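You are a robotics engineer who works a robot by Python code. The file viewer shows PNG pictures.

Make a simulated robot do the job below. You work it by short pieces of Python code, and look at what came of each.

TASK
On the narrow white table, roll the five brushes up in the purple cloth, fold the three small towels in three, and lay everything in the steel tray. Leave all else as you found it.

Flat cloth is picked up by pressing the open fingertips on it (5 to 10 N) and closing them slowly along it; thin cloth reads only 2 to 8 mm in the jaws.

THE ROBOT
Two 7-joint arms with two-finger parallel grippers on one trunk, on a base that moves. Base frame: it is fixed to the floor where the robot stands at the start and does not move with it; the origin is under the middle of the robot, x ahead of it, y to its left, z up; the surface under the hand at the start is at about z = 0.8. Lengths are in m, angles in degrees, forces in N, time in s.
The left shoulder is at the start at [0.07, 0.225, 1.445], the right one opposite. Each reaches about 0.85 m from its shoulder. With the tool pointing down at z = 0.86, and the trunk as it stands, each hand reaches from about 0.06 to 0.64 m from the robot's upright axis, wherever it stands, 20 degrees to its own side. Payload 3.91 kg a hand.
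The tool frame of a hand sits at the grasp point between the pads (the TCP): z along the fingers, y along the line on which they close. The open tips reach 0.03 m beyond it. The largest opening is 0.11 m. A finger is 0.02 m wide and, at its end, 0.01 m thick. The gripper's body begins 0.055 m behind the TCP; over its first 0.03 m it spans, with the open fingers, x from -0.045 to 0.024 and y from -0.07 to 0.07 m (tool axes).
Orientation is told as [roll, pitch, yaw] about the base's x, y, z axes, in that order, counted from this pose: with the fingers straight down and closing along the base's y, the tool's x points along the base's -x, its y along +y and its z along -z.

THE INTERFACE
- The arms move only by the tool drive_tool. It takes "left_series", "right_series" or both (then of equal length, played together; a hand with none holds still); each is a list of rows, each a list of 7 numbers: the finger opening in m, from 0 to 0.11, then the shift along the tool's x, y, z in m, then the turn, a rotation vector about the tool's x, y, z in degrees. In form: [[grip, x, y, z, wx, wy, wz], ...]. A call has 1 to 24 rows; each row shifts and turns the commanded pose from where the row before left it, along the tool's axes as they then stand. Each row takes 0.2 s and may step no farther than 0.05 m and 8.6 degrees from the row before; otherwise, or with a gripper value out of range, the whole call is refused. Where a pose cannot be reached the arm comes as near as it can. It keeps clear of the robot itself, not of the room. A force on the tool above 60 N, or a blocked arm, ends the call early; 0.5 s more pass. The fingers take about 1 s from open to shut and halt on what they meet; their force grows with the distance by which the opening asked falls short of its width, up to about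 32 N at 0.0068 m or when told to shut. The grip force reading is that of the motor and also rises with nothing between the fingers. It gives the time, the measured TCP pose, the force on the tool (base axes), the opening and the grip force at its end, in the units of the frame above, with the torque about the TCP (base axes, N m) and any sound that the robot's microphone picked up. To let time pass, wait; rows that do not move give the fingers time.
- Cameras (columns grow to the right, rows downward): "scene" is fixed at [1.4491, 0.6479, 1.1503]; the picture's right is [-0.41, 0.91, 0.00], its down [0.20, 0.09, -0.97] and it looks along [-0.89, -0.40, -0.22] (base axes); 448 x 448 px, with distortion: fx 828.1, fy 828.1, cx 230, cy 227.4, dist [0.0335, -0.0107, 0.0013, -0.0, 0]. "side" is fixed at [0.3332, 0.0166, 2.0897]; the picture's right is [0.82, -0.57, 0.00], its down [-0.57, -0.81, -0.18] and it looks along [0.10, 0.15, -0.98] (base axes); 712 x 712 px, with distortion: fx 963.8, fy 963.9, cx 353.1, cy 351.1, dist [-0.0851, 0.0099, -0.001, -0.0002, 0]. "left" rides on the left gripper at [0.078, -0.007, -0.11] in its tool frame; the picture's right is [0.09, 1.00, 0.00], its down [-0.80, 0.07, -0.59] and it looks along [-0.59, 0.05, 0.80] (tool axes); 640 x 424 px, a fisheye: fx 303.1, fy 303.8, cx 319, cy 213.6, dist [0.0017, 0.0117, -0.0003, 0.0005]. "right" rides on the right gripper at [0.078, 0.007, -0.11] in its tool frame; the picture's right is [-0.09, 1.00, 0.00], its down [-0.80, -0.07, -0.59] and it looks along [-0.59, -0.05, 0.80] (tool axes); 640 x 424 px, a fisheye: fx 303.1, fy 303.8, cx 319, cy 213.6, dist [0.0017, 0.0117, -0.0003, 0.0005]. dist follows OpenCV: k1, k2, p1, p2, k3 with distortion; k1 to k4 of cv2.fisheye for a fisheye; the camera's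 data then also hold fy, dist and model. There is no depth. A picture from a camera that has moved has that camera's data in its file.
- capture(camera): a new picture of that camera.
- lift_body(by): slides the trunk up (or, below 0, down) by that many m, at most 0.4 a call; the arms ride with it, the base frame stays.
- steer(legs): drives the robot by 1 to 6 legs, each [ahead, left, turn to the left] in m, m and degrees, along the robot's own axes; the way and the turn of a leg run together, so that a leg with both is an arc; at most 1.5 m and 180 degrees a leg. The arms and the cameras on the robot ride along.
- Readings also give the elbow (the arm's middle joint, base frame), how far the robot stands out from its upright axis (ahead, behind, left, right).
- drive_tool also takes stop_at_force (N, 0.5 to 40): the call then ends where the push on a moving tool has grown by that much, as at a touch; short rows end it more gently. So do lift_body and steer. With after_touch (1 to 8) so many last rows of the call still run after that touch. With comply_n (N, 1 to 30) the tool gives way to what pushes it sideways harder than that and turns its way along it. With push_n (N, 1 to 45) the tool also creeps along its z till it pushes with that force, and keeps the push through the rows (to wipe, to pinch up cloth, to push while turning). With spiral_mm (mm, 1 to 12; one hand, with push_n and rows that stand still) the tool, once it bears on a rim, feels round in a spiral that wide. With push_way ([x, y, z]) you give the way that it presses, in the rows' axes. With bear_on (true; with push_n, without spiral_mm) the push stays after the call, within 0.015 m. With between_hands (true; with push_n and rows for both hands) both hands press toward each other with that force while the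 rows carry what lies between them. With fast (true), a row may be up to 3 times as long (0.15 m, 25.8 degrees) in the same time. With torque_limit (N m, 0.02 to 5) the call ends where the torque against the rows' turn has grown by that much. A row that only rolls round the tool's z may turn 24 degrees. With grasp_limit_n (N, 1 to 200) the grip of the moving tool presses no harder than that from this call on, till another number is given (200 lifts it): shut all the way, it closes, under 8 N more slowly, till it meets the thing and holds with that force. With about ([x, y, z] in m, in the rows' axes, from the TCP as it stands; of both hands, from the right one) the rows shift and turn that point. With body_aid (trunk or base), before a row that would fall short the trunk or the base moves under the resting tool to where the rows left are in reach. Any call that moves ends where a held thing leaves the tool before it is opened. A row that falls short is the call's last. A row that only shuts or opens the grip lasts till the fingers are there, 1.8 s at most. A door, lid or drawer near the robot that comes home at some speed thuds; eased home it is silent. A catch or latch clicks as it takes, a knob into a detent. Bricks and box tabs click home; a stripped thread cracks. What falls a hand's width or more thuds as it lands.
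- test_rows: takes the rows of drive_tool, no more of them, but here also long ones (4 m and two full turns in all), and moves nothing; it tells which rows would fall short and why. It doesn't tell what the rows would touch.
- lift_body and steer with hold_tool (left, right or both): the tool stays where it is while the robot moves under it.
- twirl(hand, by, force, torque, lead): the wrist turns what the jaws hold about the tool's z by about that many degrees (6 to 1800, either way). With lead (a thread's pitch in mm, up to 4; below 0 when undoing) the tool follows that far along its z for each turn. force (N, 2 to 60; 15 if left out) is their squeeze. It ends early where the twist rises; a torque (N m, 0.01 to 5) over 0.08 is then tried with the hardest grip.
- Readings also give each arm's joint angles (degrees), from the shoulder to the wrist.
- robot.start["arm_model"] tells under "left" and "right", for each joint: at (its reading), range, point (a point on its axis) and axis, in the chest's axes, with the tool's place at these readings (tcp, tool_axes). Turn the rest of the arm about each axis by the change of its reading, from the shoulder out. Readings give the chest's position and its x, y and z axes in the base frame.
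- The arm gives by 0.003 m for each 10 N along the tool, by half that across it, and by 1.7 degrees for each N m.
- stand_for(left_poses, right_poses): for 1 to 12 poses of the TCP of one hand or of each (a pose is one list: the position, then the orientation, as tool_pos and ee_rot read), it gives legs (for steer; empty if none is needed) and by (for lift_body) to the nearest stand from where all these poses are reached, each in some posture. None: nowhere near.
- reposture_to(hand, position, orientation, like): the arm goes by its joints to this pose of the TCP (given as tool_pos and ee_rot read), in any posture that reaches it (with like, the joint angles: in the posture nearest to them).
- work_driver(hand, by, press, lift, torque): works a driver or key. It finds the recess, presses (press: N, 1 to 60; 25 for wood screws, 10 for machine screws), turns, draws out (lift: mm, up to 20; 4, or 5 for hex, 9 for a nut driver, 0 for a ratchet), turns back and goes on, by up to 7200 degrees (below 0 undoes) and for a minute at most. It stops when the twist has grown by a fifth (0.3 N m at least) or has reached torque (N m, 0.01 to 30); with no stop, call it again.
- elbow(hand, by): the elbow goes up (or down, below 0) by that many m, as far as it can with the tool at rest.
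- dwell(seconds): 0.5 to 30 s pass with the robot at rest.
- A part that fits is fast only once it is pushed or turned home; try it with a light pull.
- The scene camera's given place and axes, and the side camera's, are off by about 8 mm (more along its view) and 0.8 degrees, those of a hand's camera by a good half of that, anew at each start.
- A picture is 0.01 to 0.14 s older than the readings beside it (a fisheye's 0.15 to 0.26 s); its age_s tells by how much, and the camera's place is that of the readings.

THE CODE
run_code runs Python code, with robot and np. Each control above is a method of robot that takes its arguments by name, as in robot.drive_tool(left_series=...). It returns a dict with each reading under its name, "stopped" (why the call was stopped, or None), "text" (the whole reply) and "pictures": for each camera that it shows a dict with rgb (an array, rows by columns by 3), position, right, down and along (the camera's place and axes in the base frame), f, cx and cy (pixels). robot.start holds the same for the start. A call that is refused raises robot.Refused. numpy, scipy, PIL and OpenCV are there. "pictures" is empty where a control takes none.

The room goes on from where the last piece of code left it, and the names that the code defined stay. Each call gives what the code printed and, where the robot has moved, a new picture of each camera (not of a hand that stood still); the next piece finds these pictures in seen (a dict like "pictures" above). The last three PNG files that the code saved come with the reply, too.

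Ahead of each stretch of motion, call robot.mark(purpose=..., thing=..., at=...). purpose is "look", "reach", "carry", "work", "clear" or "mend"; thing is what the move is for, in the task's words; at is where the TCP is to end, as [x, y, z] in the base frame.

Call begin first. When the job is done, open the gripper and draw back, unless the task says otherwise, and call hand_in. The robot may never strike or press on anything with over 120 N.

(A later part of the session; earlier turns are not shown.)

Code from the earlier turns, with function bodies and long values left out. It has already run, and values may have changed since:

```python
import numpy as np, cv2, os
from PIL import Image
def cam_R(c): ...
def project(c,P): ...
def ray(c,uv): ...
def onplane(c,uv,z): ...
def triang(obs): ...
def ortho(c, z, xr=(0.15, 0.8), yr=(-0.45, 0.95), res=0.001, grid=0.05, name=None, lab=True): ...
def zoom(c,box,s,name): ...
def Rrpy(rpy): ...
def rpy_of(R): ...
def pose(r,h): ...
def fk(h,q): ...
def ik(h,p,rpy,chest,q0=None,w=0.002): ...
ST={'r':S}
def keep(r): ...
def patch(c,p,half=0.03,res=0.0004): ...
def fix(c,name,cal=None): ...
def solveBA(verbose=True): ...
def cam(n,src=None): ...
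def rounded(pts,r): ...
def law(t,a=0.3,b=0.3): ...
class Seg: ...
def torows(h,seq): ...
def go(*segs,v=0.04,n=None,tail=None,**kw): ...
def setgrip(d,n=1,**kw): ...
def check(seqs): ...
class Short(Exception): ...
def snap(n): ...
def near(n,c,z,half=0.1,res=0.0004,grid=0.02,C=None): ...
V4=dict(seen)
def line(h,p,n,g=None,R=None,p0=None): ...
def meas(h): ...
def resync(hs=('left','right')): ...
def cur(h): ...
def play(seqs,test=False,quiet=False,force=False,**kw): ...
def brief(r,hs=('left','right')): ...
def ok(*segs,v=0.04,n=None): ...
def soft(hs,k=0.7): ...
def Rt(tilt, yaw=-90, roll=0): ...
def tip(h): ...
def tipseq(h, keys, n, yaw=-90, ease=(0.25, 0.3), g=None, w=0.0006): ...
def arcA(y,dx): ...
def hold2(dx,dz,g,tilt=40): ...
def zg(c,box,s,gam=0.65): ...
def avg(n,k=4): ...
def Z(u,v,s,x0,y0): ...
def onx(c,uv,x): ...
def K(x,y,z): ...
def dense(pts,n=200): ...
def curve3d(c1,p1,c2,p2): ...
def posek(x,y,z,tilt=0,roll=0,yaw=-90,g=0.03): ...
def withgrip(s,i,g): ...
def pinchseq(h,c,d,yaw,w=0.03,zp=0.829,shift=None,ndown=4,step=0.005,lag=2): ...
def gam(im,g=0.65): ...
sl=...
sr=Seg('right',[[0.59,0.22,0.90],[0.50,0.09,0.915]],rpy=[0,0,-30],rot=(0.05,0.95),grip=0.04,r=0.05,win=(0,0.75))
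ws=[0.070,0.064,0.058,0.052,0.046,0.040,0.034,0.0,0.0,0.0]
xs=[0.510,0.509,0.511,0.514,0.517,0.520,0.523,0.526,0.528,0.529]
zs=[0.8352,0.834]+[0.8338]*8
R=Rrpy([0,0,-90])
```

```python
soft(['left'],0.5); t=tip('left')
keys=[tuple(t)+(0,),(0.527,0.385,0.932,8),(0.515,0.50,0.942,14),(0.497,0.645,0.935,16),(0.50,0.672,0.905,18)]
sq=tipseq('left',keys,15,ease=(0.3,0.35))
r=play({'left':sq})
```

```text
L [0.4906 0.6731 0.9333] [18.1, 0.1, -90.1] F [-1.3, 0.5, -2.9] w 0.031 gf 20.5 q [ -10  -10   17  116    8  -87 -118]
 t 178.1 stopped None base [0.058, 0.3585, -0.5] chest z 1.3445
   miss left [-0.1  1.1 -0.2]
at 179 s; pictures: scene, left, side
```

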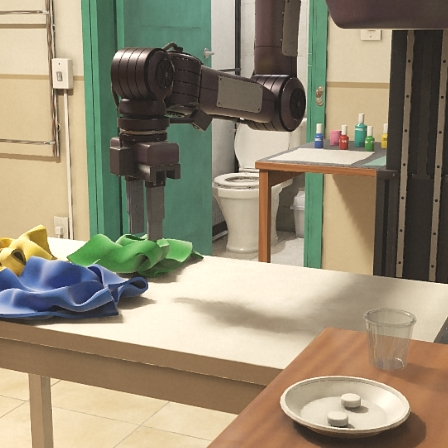

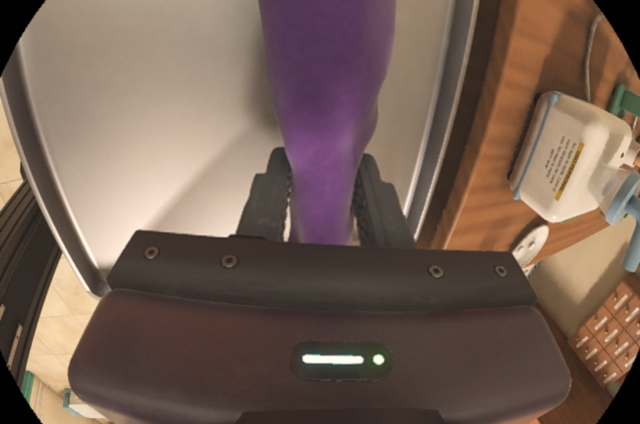

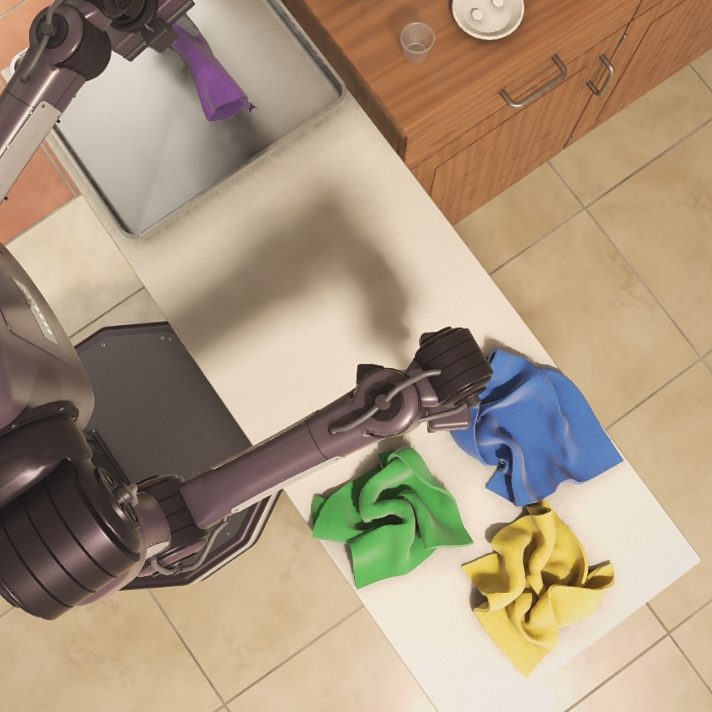

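```python
keys=[(0.50,0.672,0.905,18),(0.515,0.672,0.882,22),(0.548,0.672,0.856,30),(0.588,0.672,0.837,39),(0.621,0.672,0.8265,45)]
r=play({'left':tipseq('left',keys,14,ease=(0.25,0.4))})
Image.fromarray(gam(near('side',(0.55,0.62),0.812,half=0.13,res=0.0003,grid=0.02))).save('z3.png')
```

```text
Traceback (most recent call last):
  File "code71", line 3, in <module>
    r=play({'left':tipseq('left',keys,14,ease=(0.25,0.4))})
  File "code15", line 15, in play
    if 'every row is in reach' not in t and not force: raise Short(t)
                                                       ^^^^^^^^^^^^^^
Short: left hand would fall short: row 2, 3, 4, 5, 6, 7, 8, 9, 10, 11, 12, 13 (row 2: the arm would meet the robot's body; short by 0.009 m and 1.0 degrees; another posture of the arm reaches the last pose; with body_aid the robot looks for a place from which the rows are in reach)
at 179 s; pictures: scene, side
```

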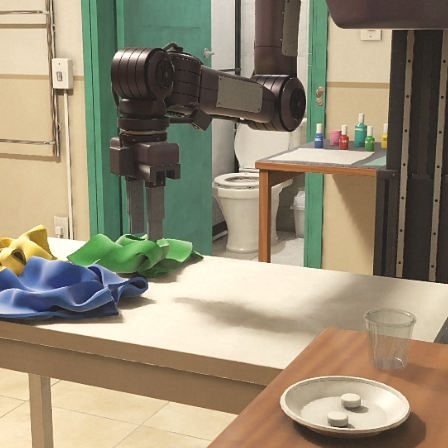

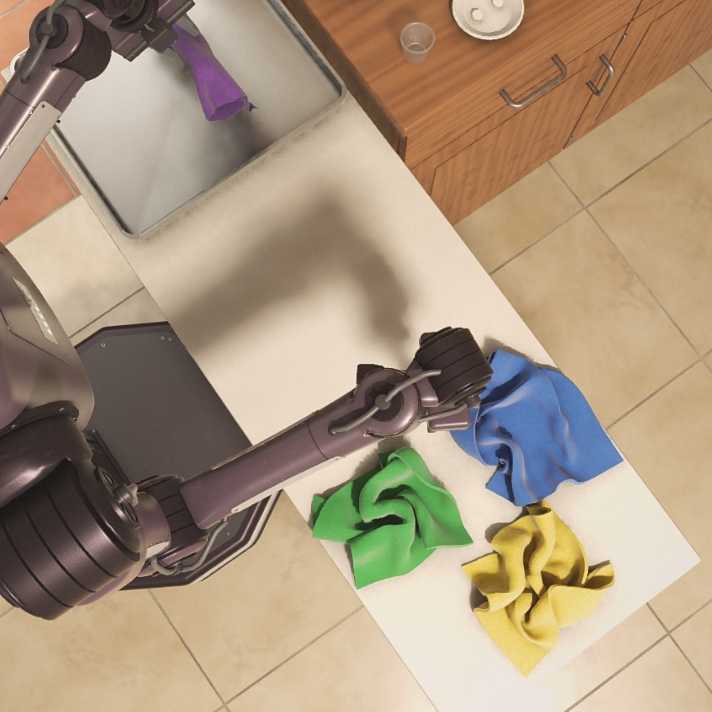

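```python
print(ST['r']['left_elbow'])
cands=[[(0.50,0.672,0.905,18),(0.518,0.672,0.884,16),(0.552,0.672,0.858,17),(0.592,0.672,0.838,25),(0.621,0.672,0.8265,T)] for T in (45,38,30)]
cands+=[[(0.50,0.672,0.905,18),(0.53,0.672,0.888,14),(0.565,0.672,0.860,14),(0.598,0.672,0.838,20),(0.621,0.672,0.8265,T)] for T in (45,35,25)]
for k in cands: print(k[1],k[-1],check({'left':tipseq('left',k,14,ease=(0.25,0.4))})[:170])
```

```text
[0.1, 0.542, 1.049]
(0.518, 0.672, 0.884, 16) (0.621, 0.672, 0.8265, 45) left hand would fall short: row 10 (row 10: the arm would meet the robot's body; short by 0.012 m and 4.0 degrees; another posture of the arm reaches the last pose; with 
(0.518, 0.672, 0.884, 16) (0.621, 0.672, 0.8265, 38) left hand would fall short: row 10 (row 10: the arm would meet the robot's body; short by 0.012 m and 3.0 degrees; another posture of the arm reaches the last pose; with 
(0.518, 0.672, 0.884, 16) (0.621, 0.672, 0.8265, 30) every row is in reach
(0.53, 0.672, 0.888, 14) (0.621, 0.672, 0.8265, 45) every row is in reach
(0.53, 0.672, 0.888, 14) (0.621, 0.672, 0.8265, 35) left hand would fall short: row 12 (row 12: the arm would meet the robot's body; short by 0.003 m and 2.0 degrees; another posture of the arm reaches the last pose; with 
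(0.53, 0.672, 0.888, 14) (0.621, 0.672, 0.8265, 25) every row is in reach
at 179 s; pictures: scene, side
```

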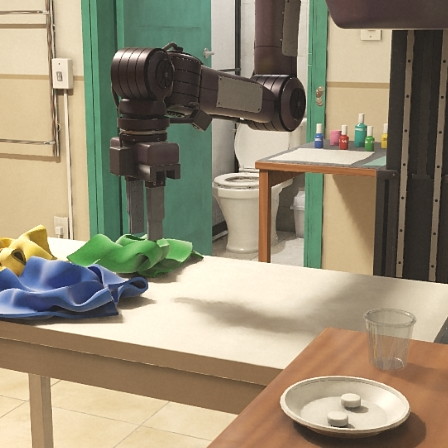

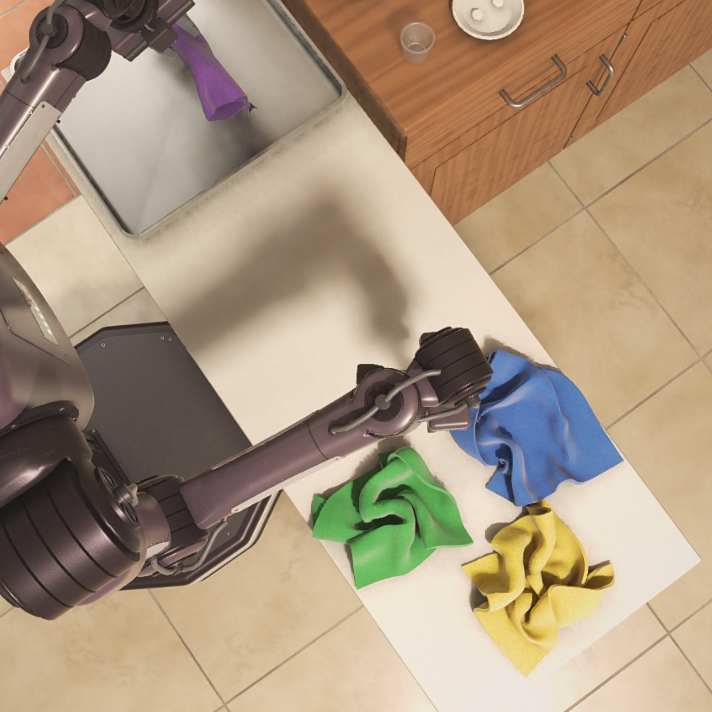

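```python
r=play({'left':tipseq('left',cands[3],14,ease=(0.25,0.4))})
Image.fromarray(gam(near('side',(0.55,0.62),0.812,half=0.13,res=0.0003,grid=0.02))).save('z3.png')
```

```text
Traceback (most recent call last):
  File "code73", line 2, in <module>
    r=play({'left':tipseq('left',cands[3],14,ease=(0.25,0.4))})
  File "code15", line 16, in play
    r=keep(robot.drive_tool(**rows,**kw))
           ~~~~~~~~~~~~~~~~^^^^^^^^^^^^^
Refused: row 12 steps farther than a row can; nothing moved
at 179 s; pictures: scene, side
```

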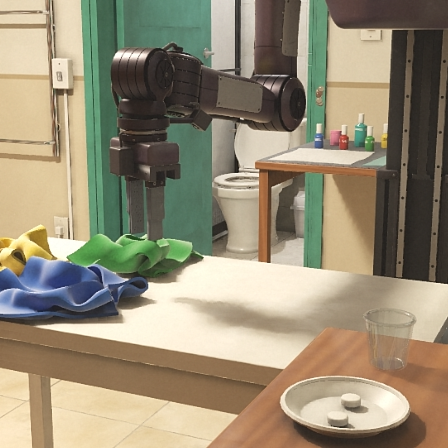

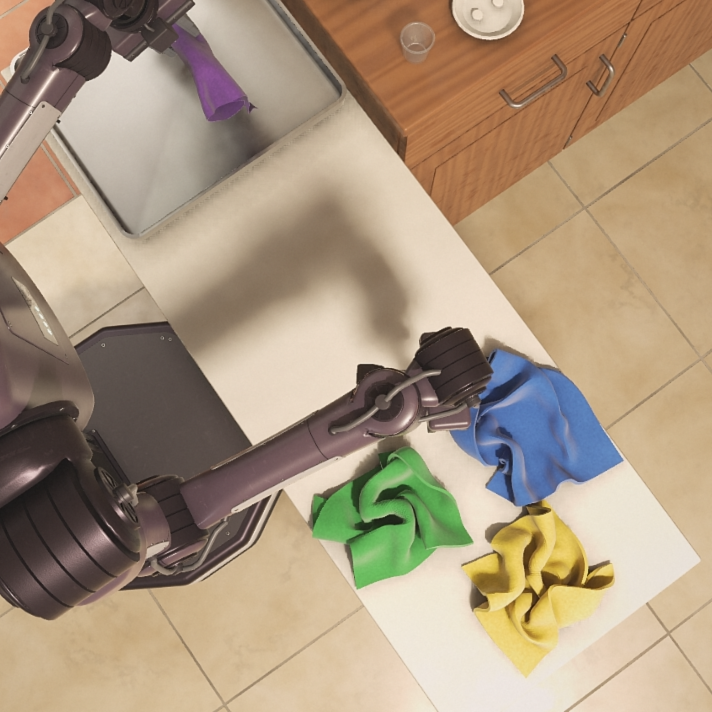

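```python
sq=tipseq('left',cands[3],18,ease=(0.25,0.4),w=0.0012)
t=check({'left':sq}); print(t[:200])
if 'every row' not in t:
    r=keep(robot.elbow(hand='left',by=-0.02)); brief(r,['left']); print(r['left_elbow'])
    keys=[(0.50,0.672,0.905,18),(0.518,0.672,0.883,20),(0.550,0.672,0.857,26),(0.589,0.672,0.837,35),(0.621,0.672,0.8265,45)]
    sq=tipseq('left',keys,15,ease=(0.25,0.4)); t=check({'left':sq}); print(t[:200])
if 'every row' in t:
    r=play({'left':sq})
    Image.fromarray(gam(near('side',(0.55,0.62),0.812,half=0.13,res=0.0003,grid=0.02))).save('z3.png')
```

```text
left hand would fall short: row 14 (row 14: the arm would meet the robot's body; short by 0.003 m and 3.0 degrees; another posture of the arm reaches the last pose; with body_aid the robot looks for a
L [0.4902 0.6729 0.9331] [18.1, 0.2, -90.1] F [-0.7, -0.4, -3.6] w 0.031 gf 20.9 q [ -10  -10   17  116    8  -87 -118]
 t 179.1 stopped None base [0.058, 0.3585, -0.5] chest z 1.3445
[0.099, 0.541, 1.049]
left hand would fall short: row 2, 3, 4, 5, 6, 7, 8, 9, 10, 11, 12, 13, 14 (row 2: the arm would meet the robot's body; short by 0.004 m and 0.0 degrees; another posture of the arm reaches the last po
at 179 s; pictures: scene, side
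```

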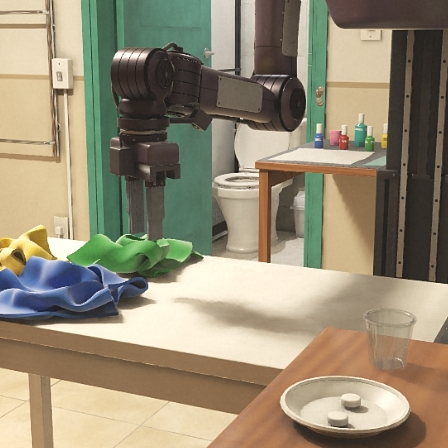

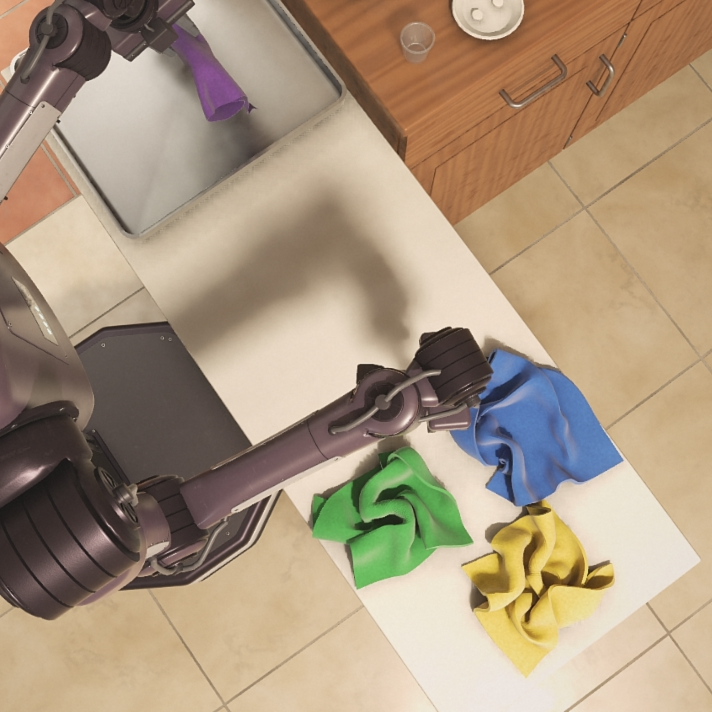

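```python
for T in (36,33,30,27):
    keys=[(0.50,0.672,0.905,18),(0.520,0.672,0.884,16),(0.554,0.672,0.856,16),(0.592,0.672,0.834,22),(0.619,0.672,0.8075+0.0255*np.sin(np.radians(T)),T)]
    sq=tipseq('left',keys,14,ease=(0.25,0.4)); t=check({'left':sq}); print(T,t[:100])
    if 'every row' in t: break
r=play({'left':sq}); TT=T
Image.fromarray(gam(near('side',(0.55,0.62),0.812,half=0.13,res=0.0003,grid=0.02))).save('z3.png')
```

```text
36 every row is in reach
L [0.6018 0.6717 0.8468] [35.9, 0.1, -90.1] F [0.2, -0.6, -4.5] w 0.031 gf 21.3 q [   1   -9   24   89  -10  -52 -106]
 t 182.9 stopped None base [0.058, 0.3585, -0.5] chest z 1.3449
   miss left [ 0.4 -0.3  0. ]
at 183 s; pictures: scene, left, side, z3.png
```

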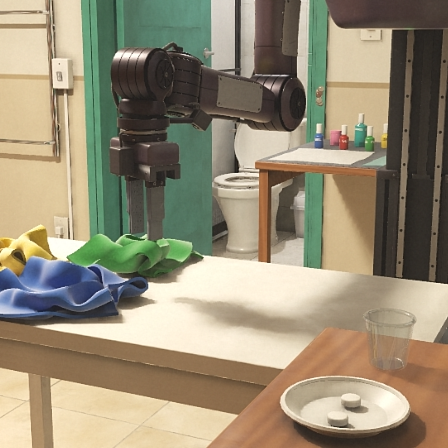

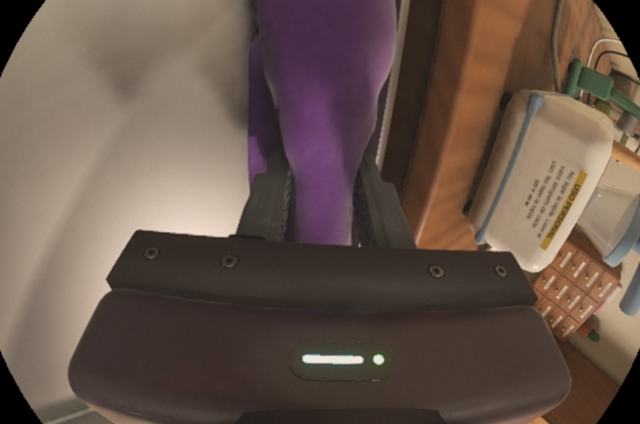

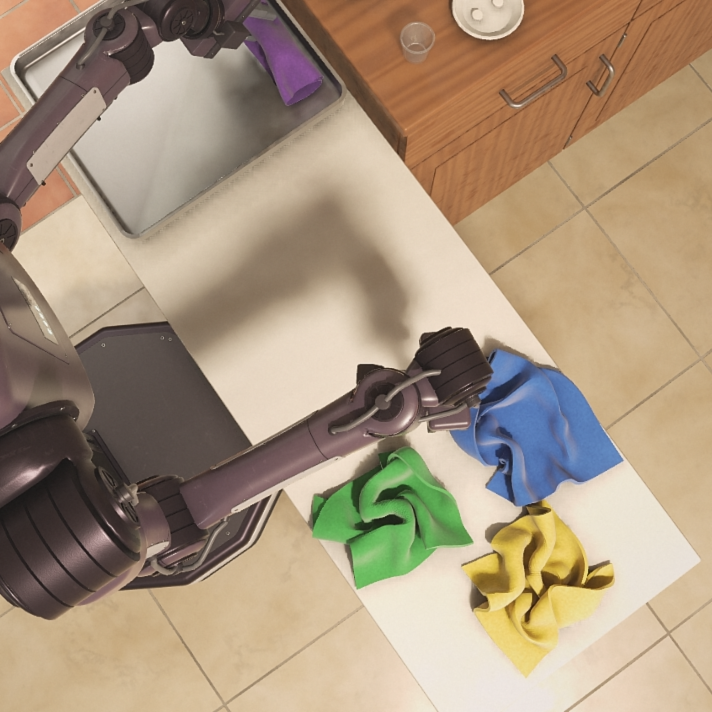

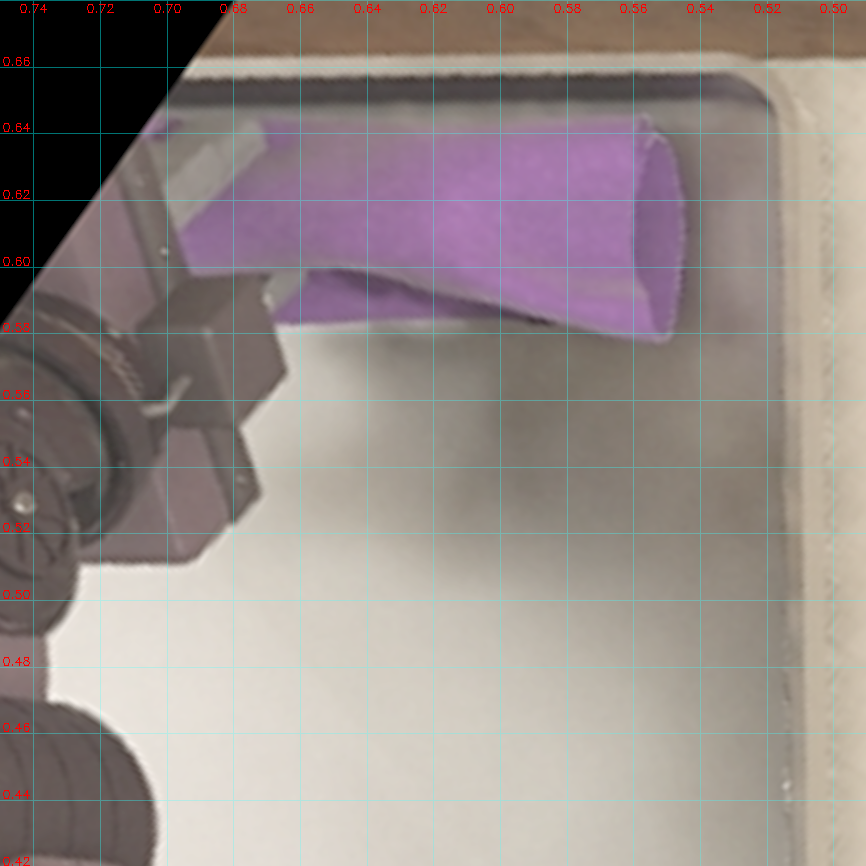

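```python
robot.mark(purpose='clear',thing='the roll of brushes',at=[0.56,0.672,0.92])
p,R,_=sq[-1]; yv=R[:,1]*np.sign(R[2,1]); zv=R[:,2]
seq=[(p+yv*0.002,R,0.037),(p+yv*0.004,R,0.044),(p+yv*0.006,R,0.046),(p+yv*0.007,R,0.046),(p+yv*0.007-zv*0.002,R,0.046)]
r=play({'left':seq},quiet=True)
p1=seq[-1][0]
s=Seg('left',[p1-zv*0.035+yv*0.002,p1-zv*0.06+[0,0,0.035]],rpy=Rt(22),rot=(0.4,1),r=0.03)
print(ok(s,n=9)); r=go(s,n=9)
Image.fromarray(gam(near('side',(0.55,0.62),0.812,half=0.13,res=0.0003,grid=0.02))).save('z3.png')
```

```text
(True, 9, 'every row is in reach')
L [0.5707 0.6719 0.936 ] [22.1, -0.1, -90.0] F [-0.9, -0.4, 0.4] w 0.046 gf 0.0 q [  2  -6  20 104 -12 -83 -98]
 t 188.0 stopped None base [0.058, 0.3585, -0.5] chest z 1.3451
   miss left [ 0.1 -0.1 -0. ]
at 188 s; pictures: scene, left, side, z3.png
```

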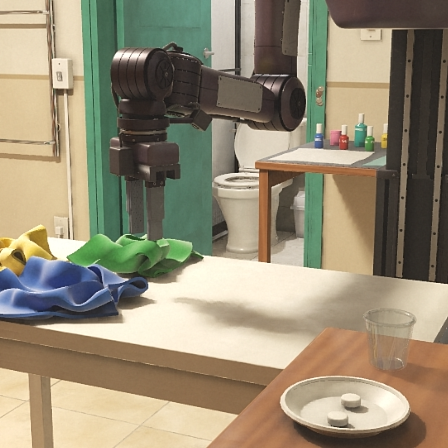

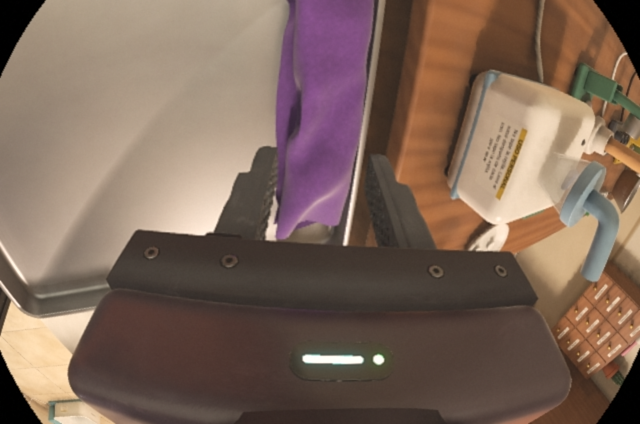

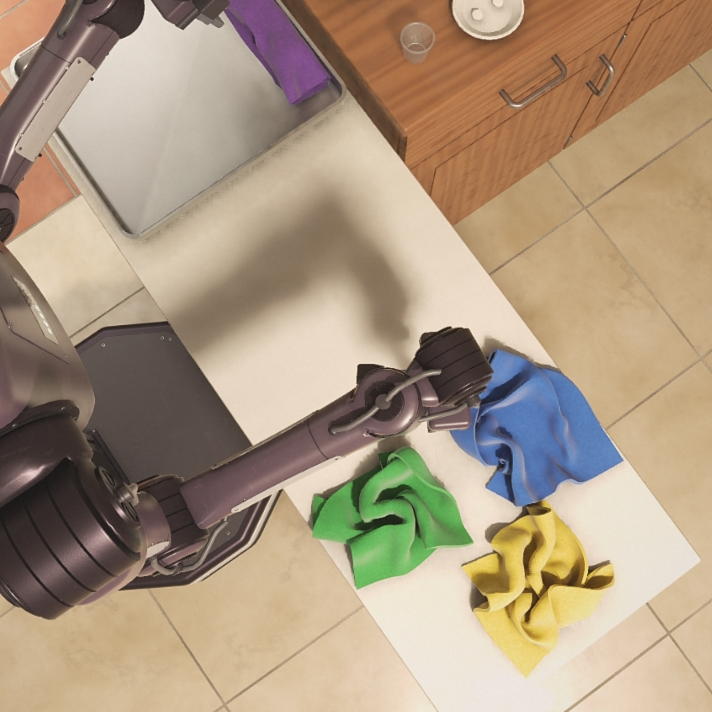

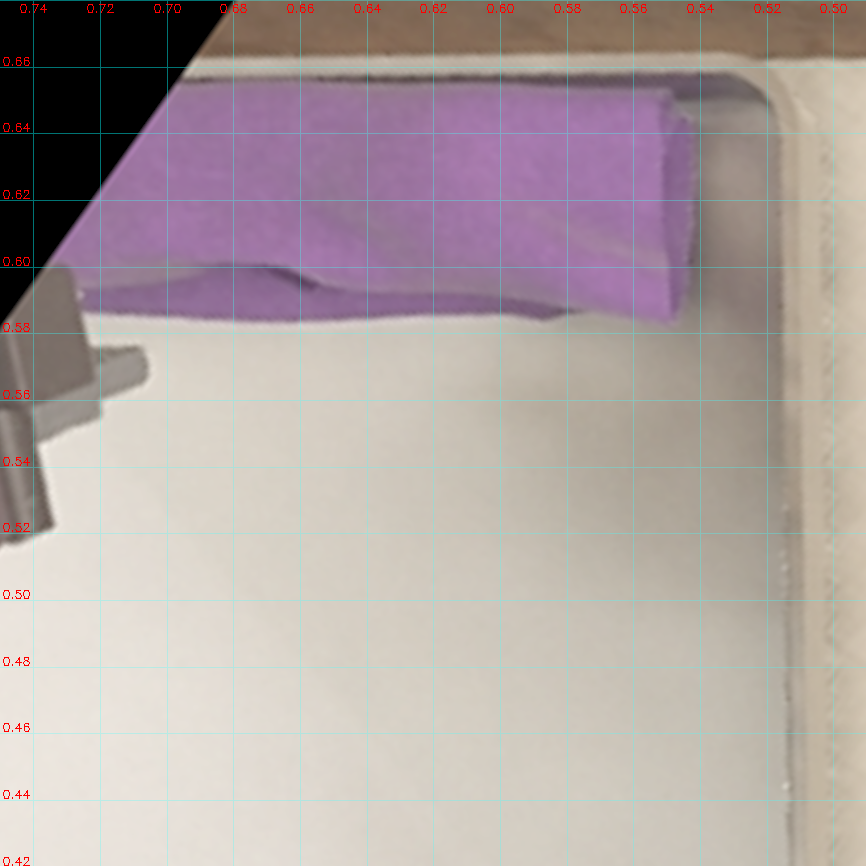

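```python
cd=avg('side',4); cr=avg('right',3); c4=fix(V4['right'],'right'); cs=avg('scene',3)
Image.fromarray(np.hstack([zg(cr,(20,0,260,220),4,0.9)[:880],zg(c4,(30,0,250,275),4,0.9)[:880]])).save('z1.png')
Image.fromarray(zg(cd,(300,430,490,600),6,0.9)).save('z2.png')
Image.fromarray(zg(cs,(0,215,220,325),6,0.9)).save('z3.png')
```

```text
at 188 s; pictures: z1.png, z2.png, z3.png
```

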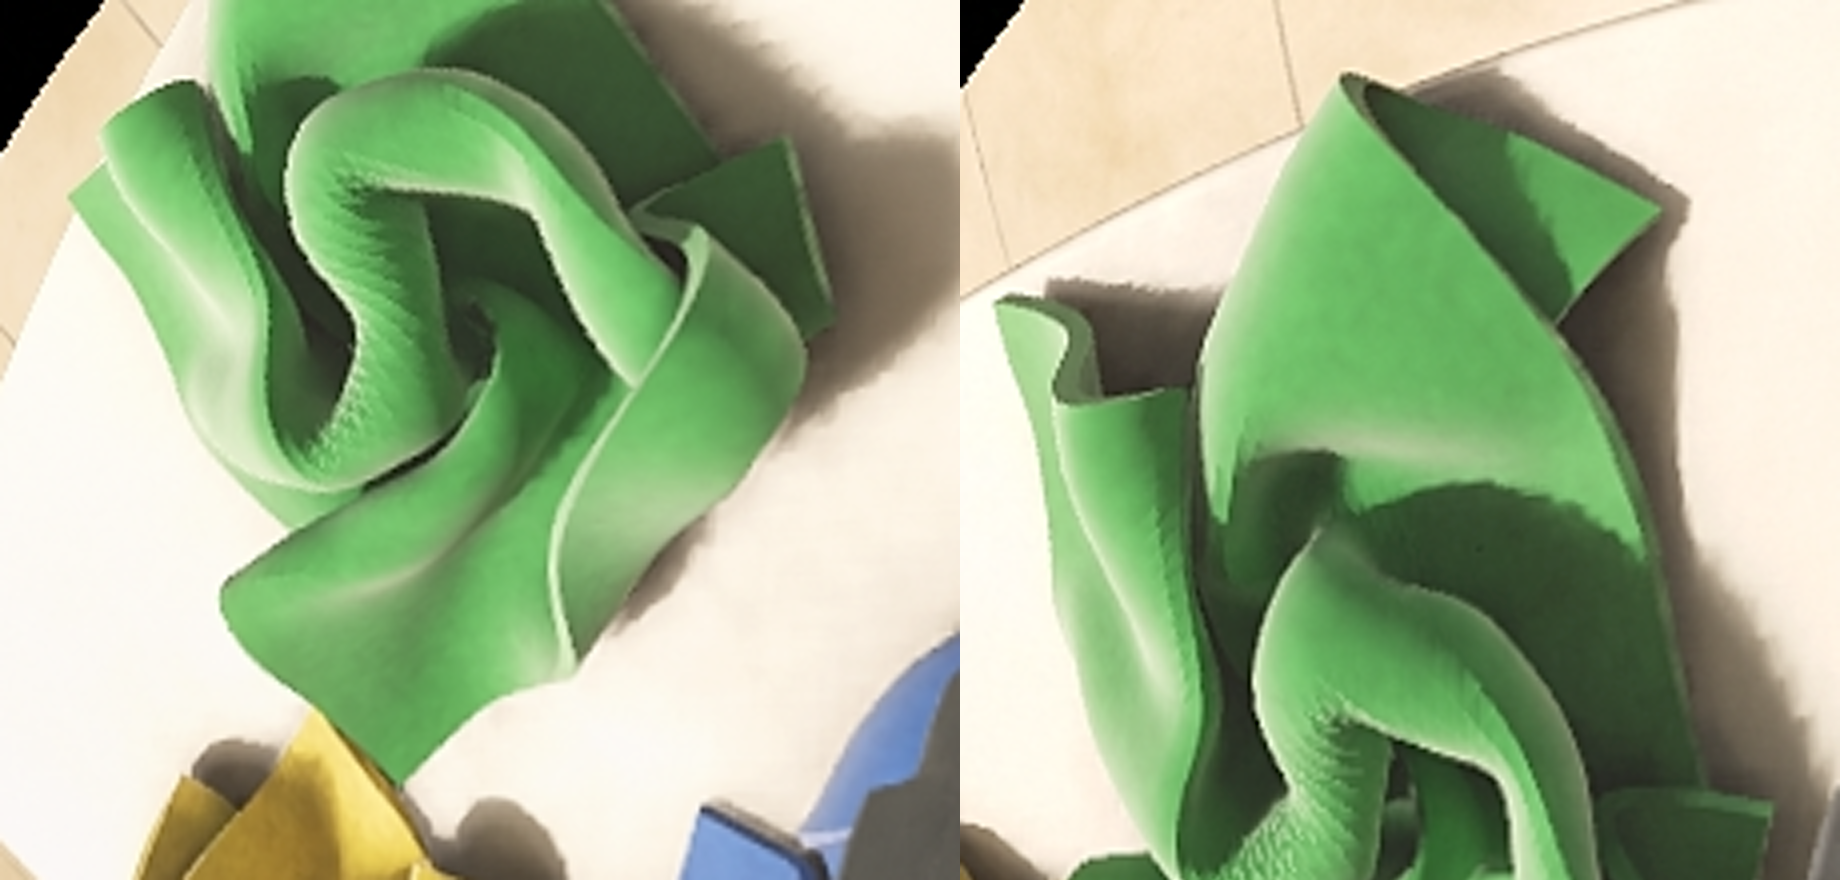

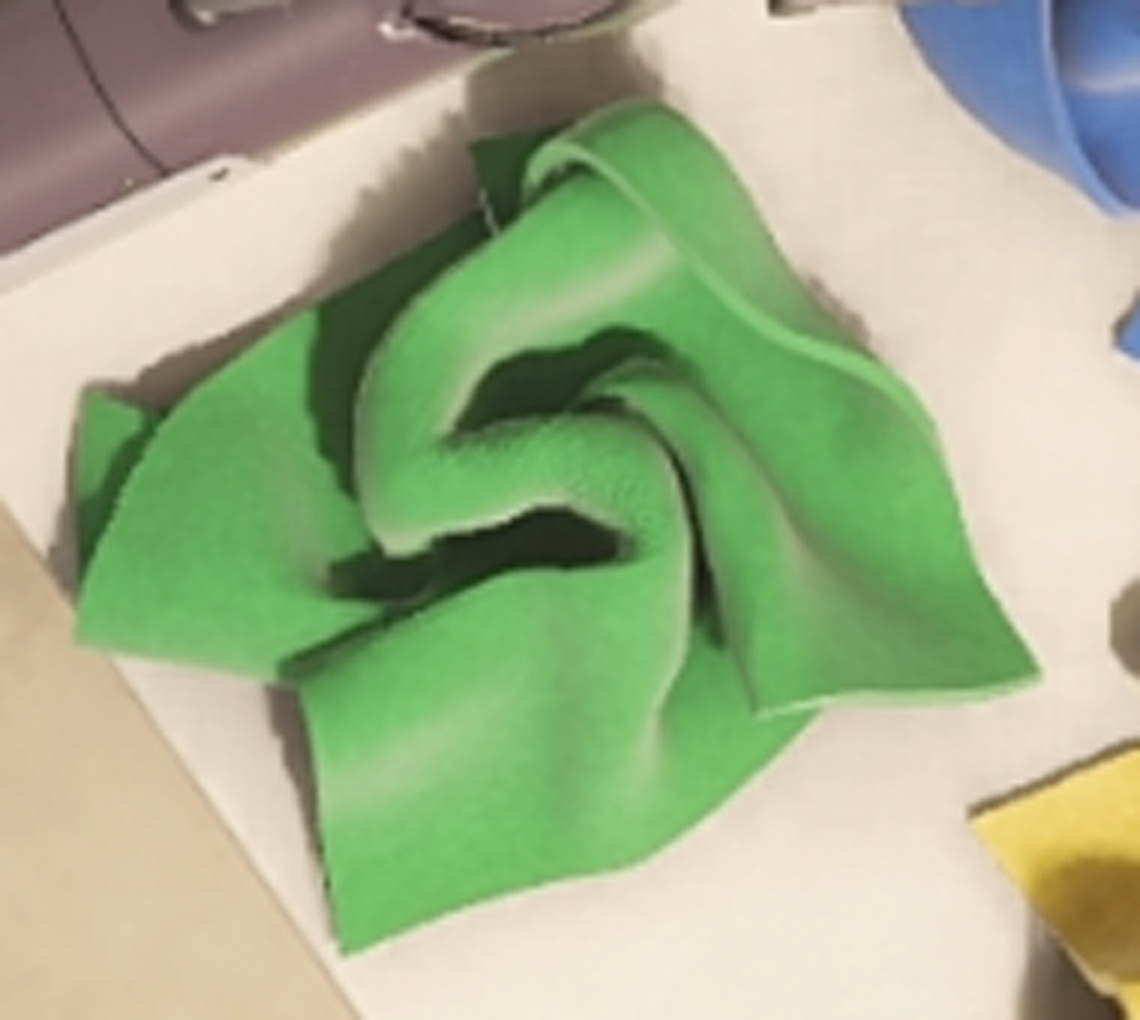

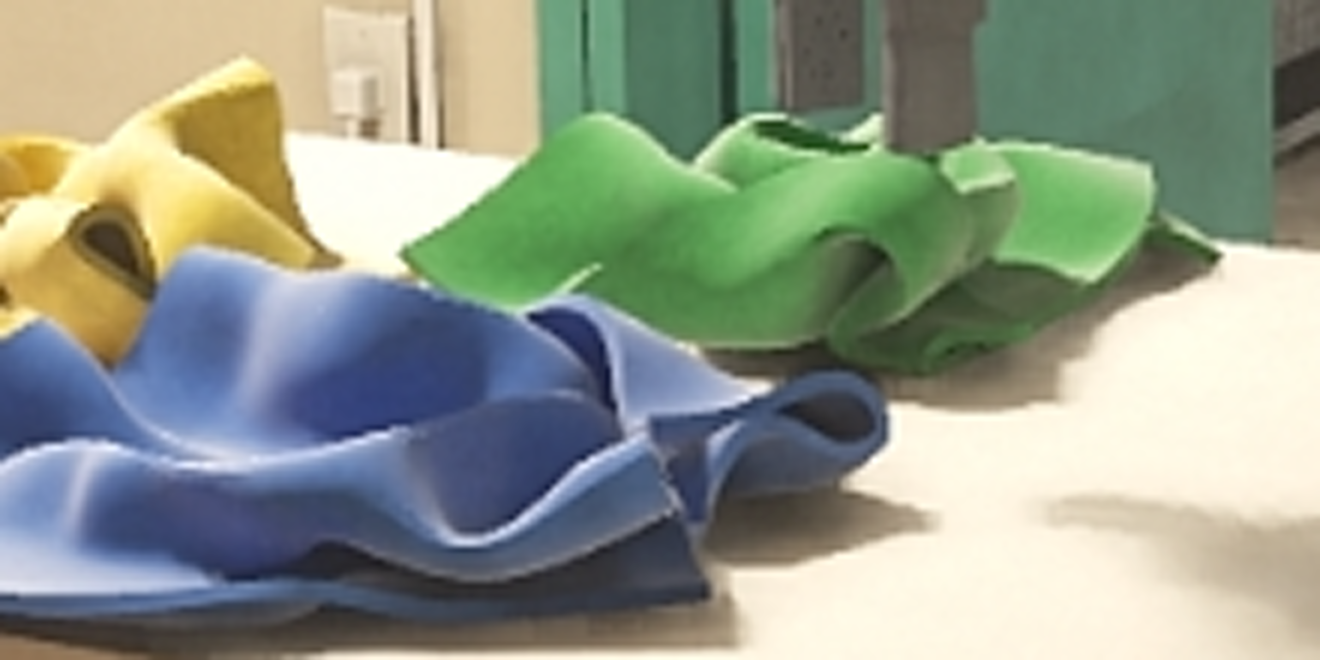

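```python
import inspect
from PIL import Image
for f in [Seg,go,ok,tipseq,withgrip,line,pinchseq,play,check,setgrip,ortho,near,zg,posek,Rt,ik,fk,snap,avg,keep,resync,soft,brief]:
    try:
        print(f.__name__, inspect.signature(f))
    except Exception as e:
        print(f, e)
S=avg('side',4)
print(type(S), S.keys() if isinstance(S,dict) else None)
Image.fromarray(S['rgb'].astype('uint8')).save('side_now.png')
print(brief(ST['r']))
```

```text
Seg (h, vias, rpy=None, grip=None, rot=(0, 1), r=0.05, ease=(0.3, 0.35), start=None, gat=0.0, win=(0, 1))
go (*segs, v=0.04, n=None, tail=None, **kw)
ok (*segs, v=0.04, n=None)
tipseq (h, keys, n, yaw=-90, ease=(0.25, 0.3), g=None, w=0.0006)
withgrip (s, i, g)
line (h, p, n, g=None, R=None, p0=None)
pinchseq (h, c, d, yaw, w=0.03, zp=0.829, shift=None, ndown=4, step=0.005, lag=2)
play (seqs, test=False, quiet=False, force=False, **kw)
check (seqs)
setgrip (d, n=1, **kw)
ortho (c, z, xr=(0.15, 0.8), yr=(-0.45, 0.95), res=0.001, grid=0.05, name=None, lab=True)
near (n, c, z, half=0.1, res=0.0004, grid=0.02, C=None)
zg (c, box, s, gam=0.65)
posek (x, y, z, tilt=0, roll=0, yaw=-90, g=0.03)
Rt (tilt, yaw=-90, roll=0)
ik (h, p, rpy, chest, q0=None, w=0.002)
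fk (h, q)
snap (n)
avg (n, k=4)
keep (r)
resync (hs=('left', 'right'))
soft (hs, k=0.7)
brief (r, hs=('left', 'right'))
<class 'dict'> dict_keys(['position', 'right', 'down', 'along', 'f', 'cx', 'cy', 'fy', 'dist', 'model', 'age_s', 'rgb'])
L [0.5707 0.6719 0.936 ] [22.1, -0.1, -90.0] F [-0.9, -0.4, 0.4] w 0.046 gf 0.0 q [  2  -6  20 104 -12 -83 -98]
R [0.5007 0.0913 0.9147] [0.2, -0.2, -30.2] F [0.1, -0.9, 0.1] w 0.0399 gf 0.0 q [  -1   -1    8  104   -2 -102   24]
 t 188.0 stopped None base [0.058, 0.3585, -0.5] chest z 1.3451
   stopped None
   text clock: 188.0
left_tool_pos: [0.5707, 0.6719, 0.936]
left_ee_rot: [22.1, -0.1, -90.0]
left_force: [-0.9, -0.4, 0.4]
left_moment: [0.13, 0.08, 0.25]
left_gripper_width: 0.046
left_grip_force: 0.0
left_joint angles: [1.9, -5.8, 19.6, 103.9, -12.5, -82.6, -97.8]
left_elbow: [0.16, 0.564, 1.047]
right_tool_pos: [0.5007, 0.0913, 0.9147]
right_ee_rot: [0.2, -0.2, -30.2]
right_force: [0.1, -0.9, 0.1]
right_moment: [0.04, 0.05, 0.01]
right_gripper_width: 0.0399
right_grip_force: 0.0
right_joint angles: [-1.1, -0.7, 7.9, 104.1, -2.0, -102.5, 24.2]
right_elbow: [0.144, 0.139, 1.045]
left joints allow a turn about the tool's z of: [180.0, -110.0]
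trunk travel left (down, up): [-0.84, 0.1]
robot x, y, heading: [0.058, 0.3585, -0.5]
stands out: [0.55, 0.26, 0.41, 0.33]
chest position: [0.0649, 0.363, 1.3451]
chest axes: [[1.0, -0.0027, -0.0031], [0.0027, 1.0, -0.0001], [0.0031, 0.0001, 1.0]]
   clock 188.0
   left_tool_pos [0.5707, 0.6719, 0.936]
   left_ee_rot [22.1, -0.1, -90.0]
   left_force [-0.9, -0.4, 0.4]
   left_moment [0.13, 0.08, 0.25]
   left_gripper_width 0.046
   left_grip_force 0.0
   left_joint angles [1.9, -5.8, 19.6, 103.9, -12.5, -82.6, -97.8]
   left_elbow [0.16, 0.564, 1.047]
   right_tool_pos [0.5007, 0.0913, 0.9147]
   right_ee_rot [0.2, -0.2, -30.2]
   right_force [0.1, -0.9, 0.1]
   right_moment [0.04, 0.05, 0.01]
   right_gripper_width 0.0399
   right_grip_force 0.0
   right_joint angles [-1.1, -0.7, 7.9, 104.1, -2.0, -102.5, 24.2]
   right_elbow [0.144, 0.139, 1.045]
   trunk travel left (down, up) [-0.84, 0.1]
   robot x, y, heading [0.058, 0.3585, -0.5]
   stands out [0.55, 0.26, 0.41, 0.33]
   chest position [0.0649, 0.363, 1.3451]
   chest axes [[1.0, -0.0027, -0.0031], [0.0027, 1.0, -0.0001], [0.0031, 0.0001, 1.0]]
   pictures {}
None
at 188 s; pictures: side_now.png
```

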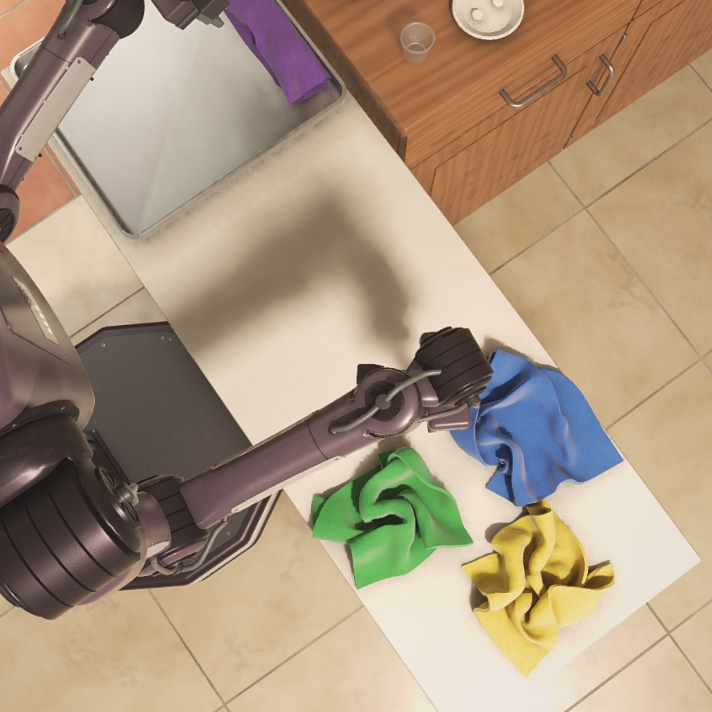

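```python
S=avg('side',8)
im=ortho(S,0.805,xr=(0.24,0.70),yr=(-0.30,0.14),res=0.0005,grid=0.05,name='o1.png')
print(type(im))
Rr=avg('right',4)
Image.fromarray(Rr['rgb'].astype('uint8')).resize((1280,848),Image.LANCZOS).save('r.png')
Sc=avg('scene',6)
Image.fromarray(Sc['rgb'].astype('uint8')).resize((896,896),Image.LANCZOS).save('sc.png')
import dis
print(Seg.__doc__, go.__doc__, pinchseq.__doc__)
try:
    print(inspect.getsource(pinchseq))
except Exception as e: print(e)
```

```text
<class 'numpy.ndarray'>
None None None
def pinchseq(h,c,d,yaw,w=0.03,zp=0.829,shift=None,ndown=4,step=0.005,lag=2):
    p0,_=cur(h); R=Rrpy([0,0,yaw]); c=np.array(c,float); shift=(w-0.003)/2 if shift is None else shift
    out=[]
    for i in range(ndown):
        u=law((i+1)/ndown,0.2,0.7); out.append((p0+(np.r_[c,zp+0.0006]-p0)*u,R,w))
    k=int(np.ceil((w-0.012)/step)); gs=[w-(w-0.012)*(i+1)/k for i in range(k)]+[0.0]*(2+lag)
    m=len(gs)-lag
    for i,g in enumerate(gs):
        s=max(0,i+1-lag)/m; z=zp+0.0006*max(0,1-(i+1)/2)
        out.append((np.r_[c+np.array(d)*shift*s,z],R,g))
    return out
at 188 s; pictures: o1.png, r.png, sc.png
```

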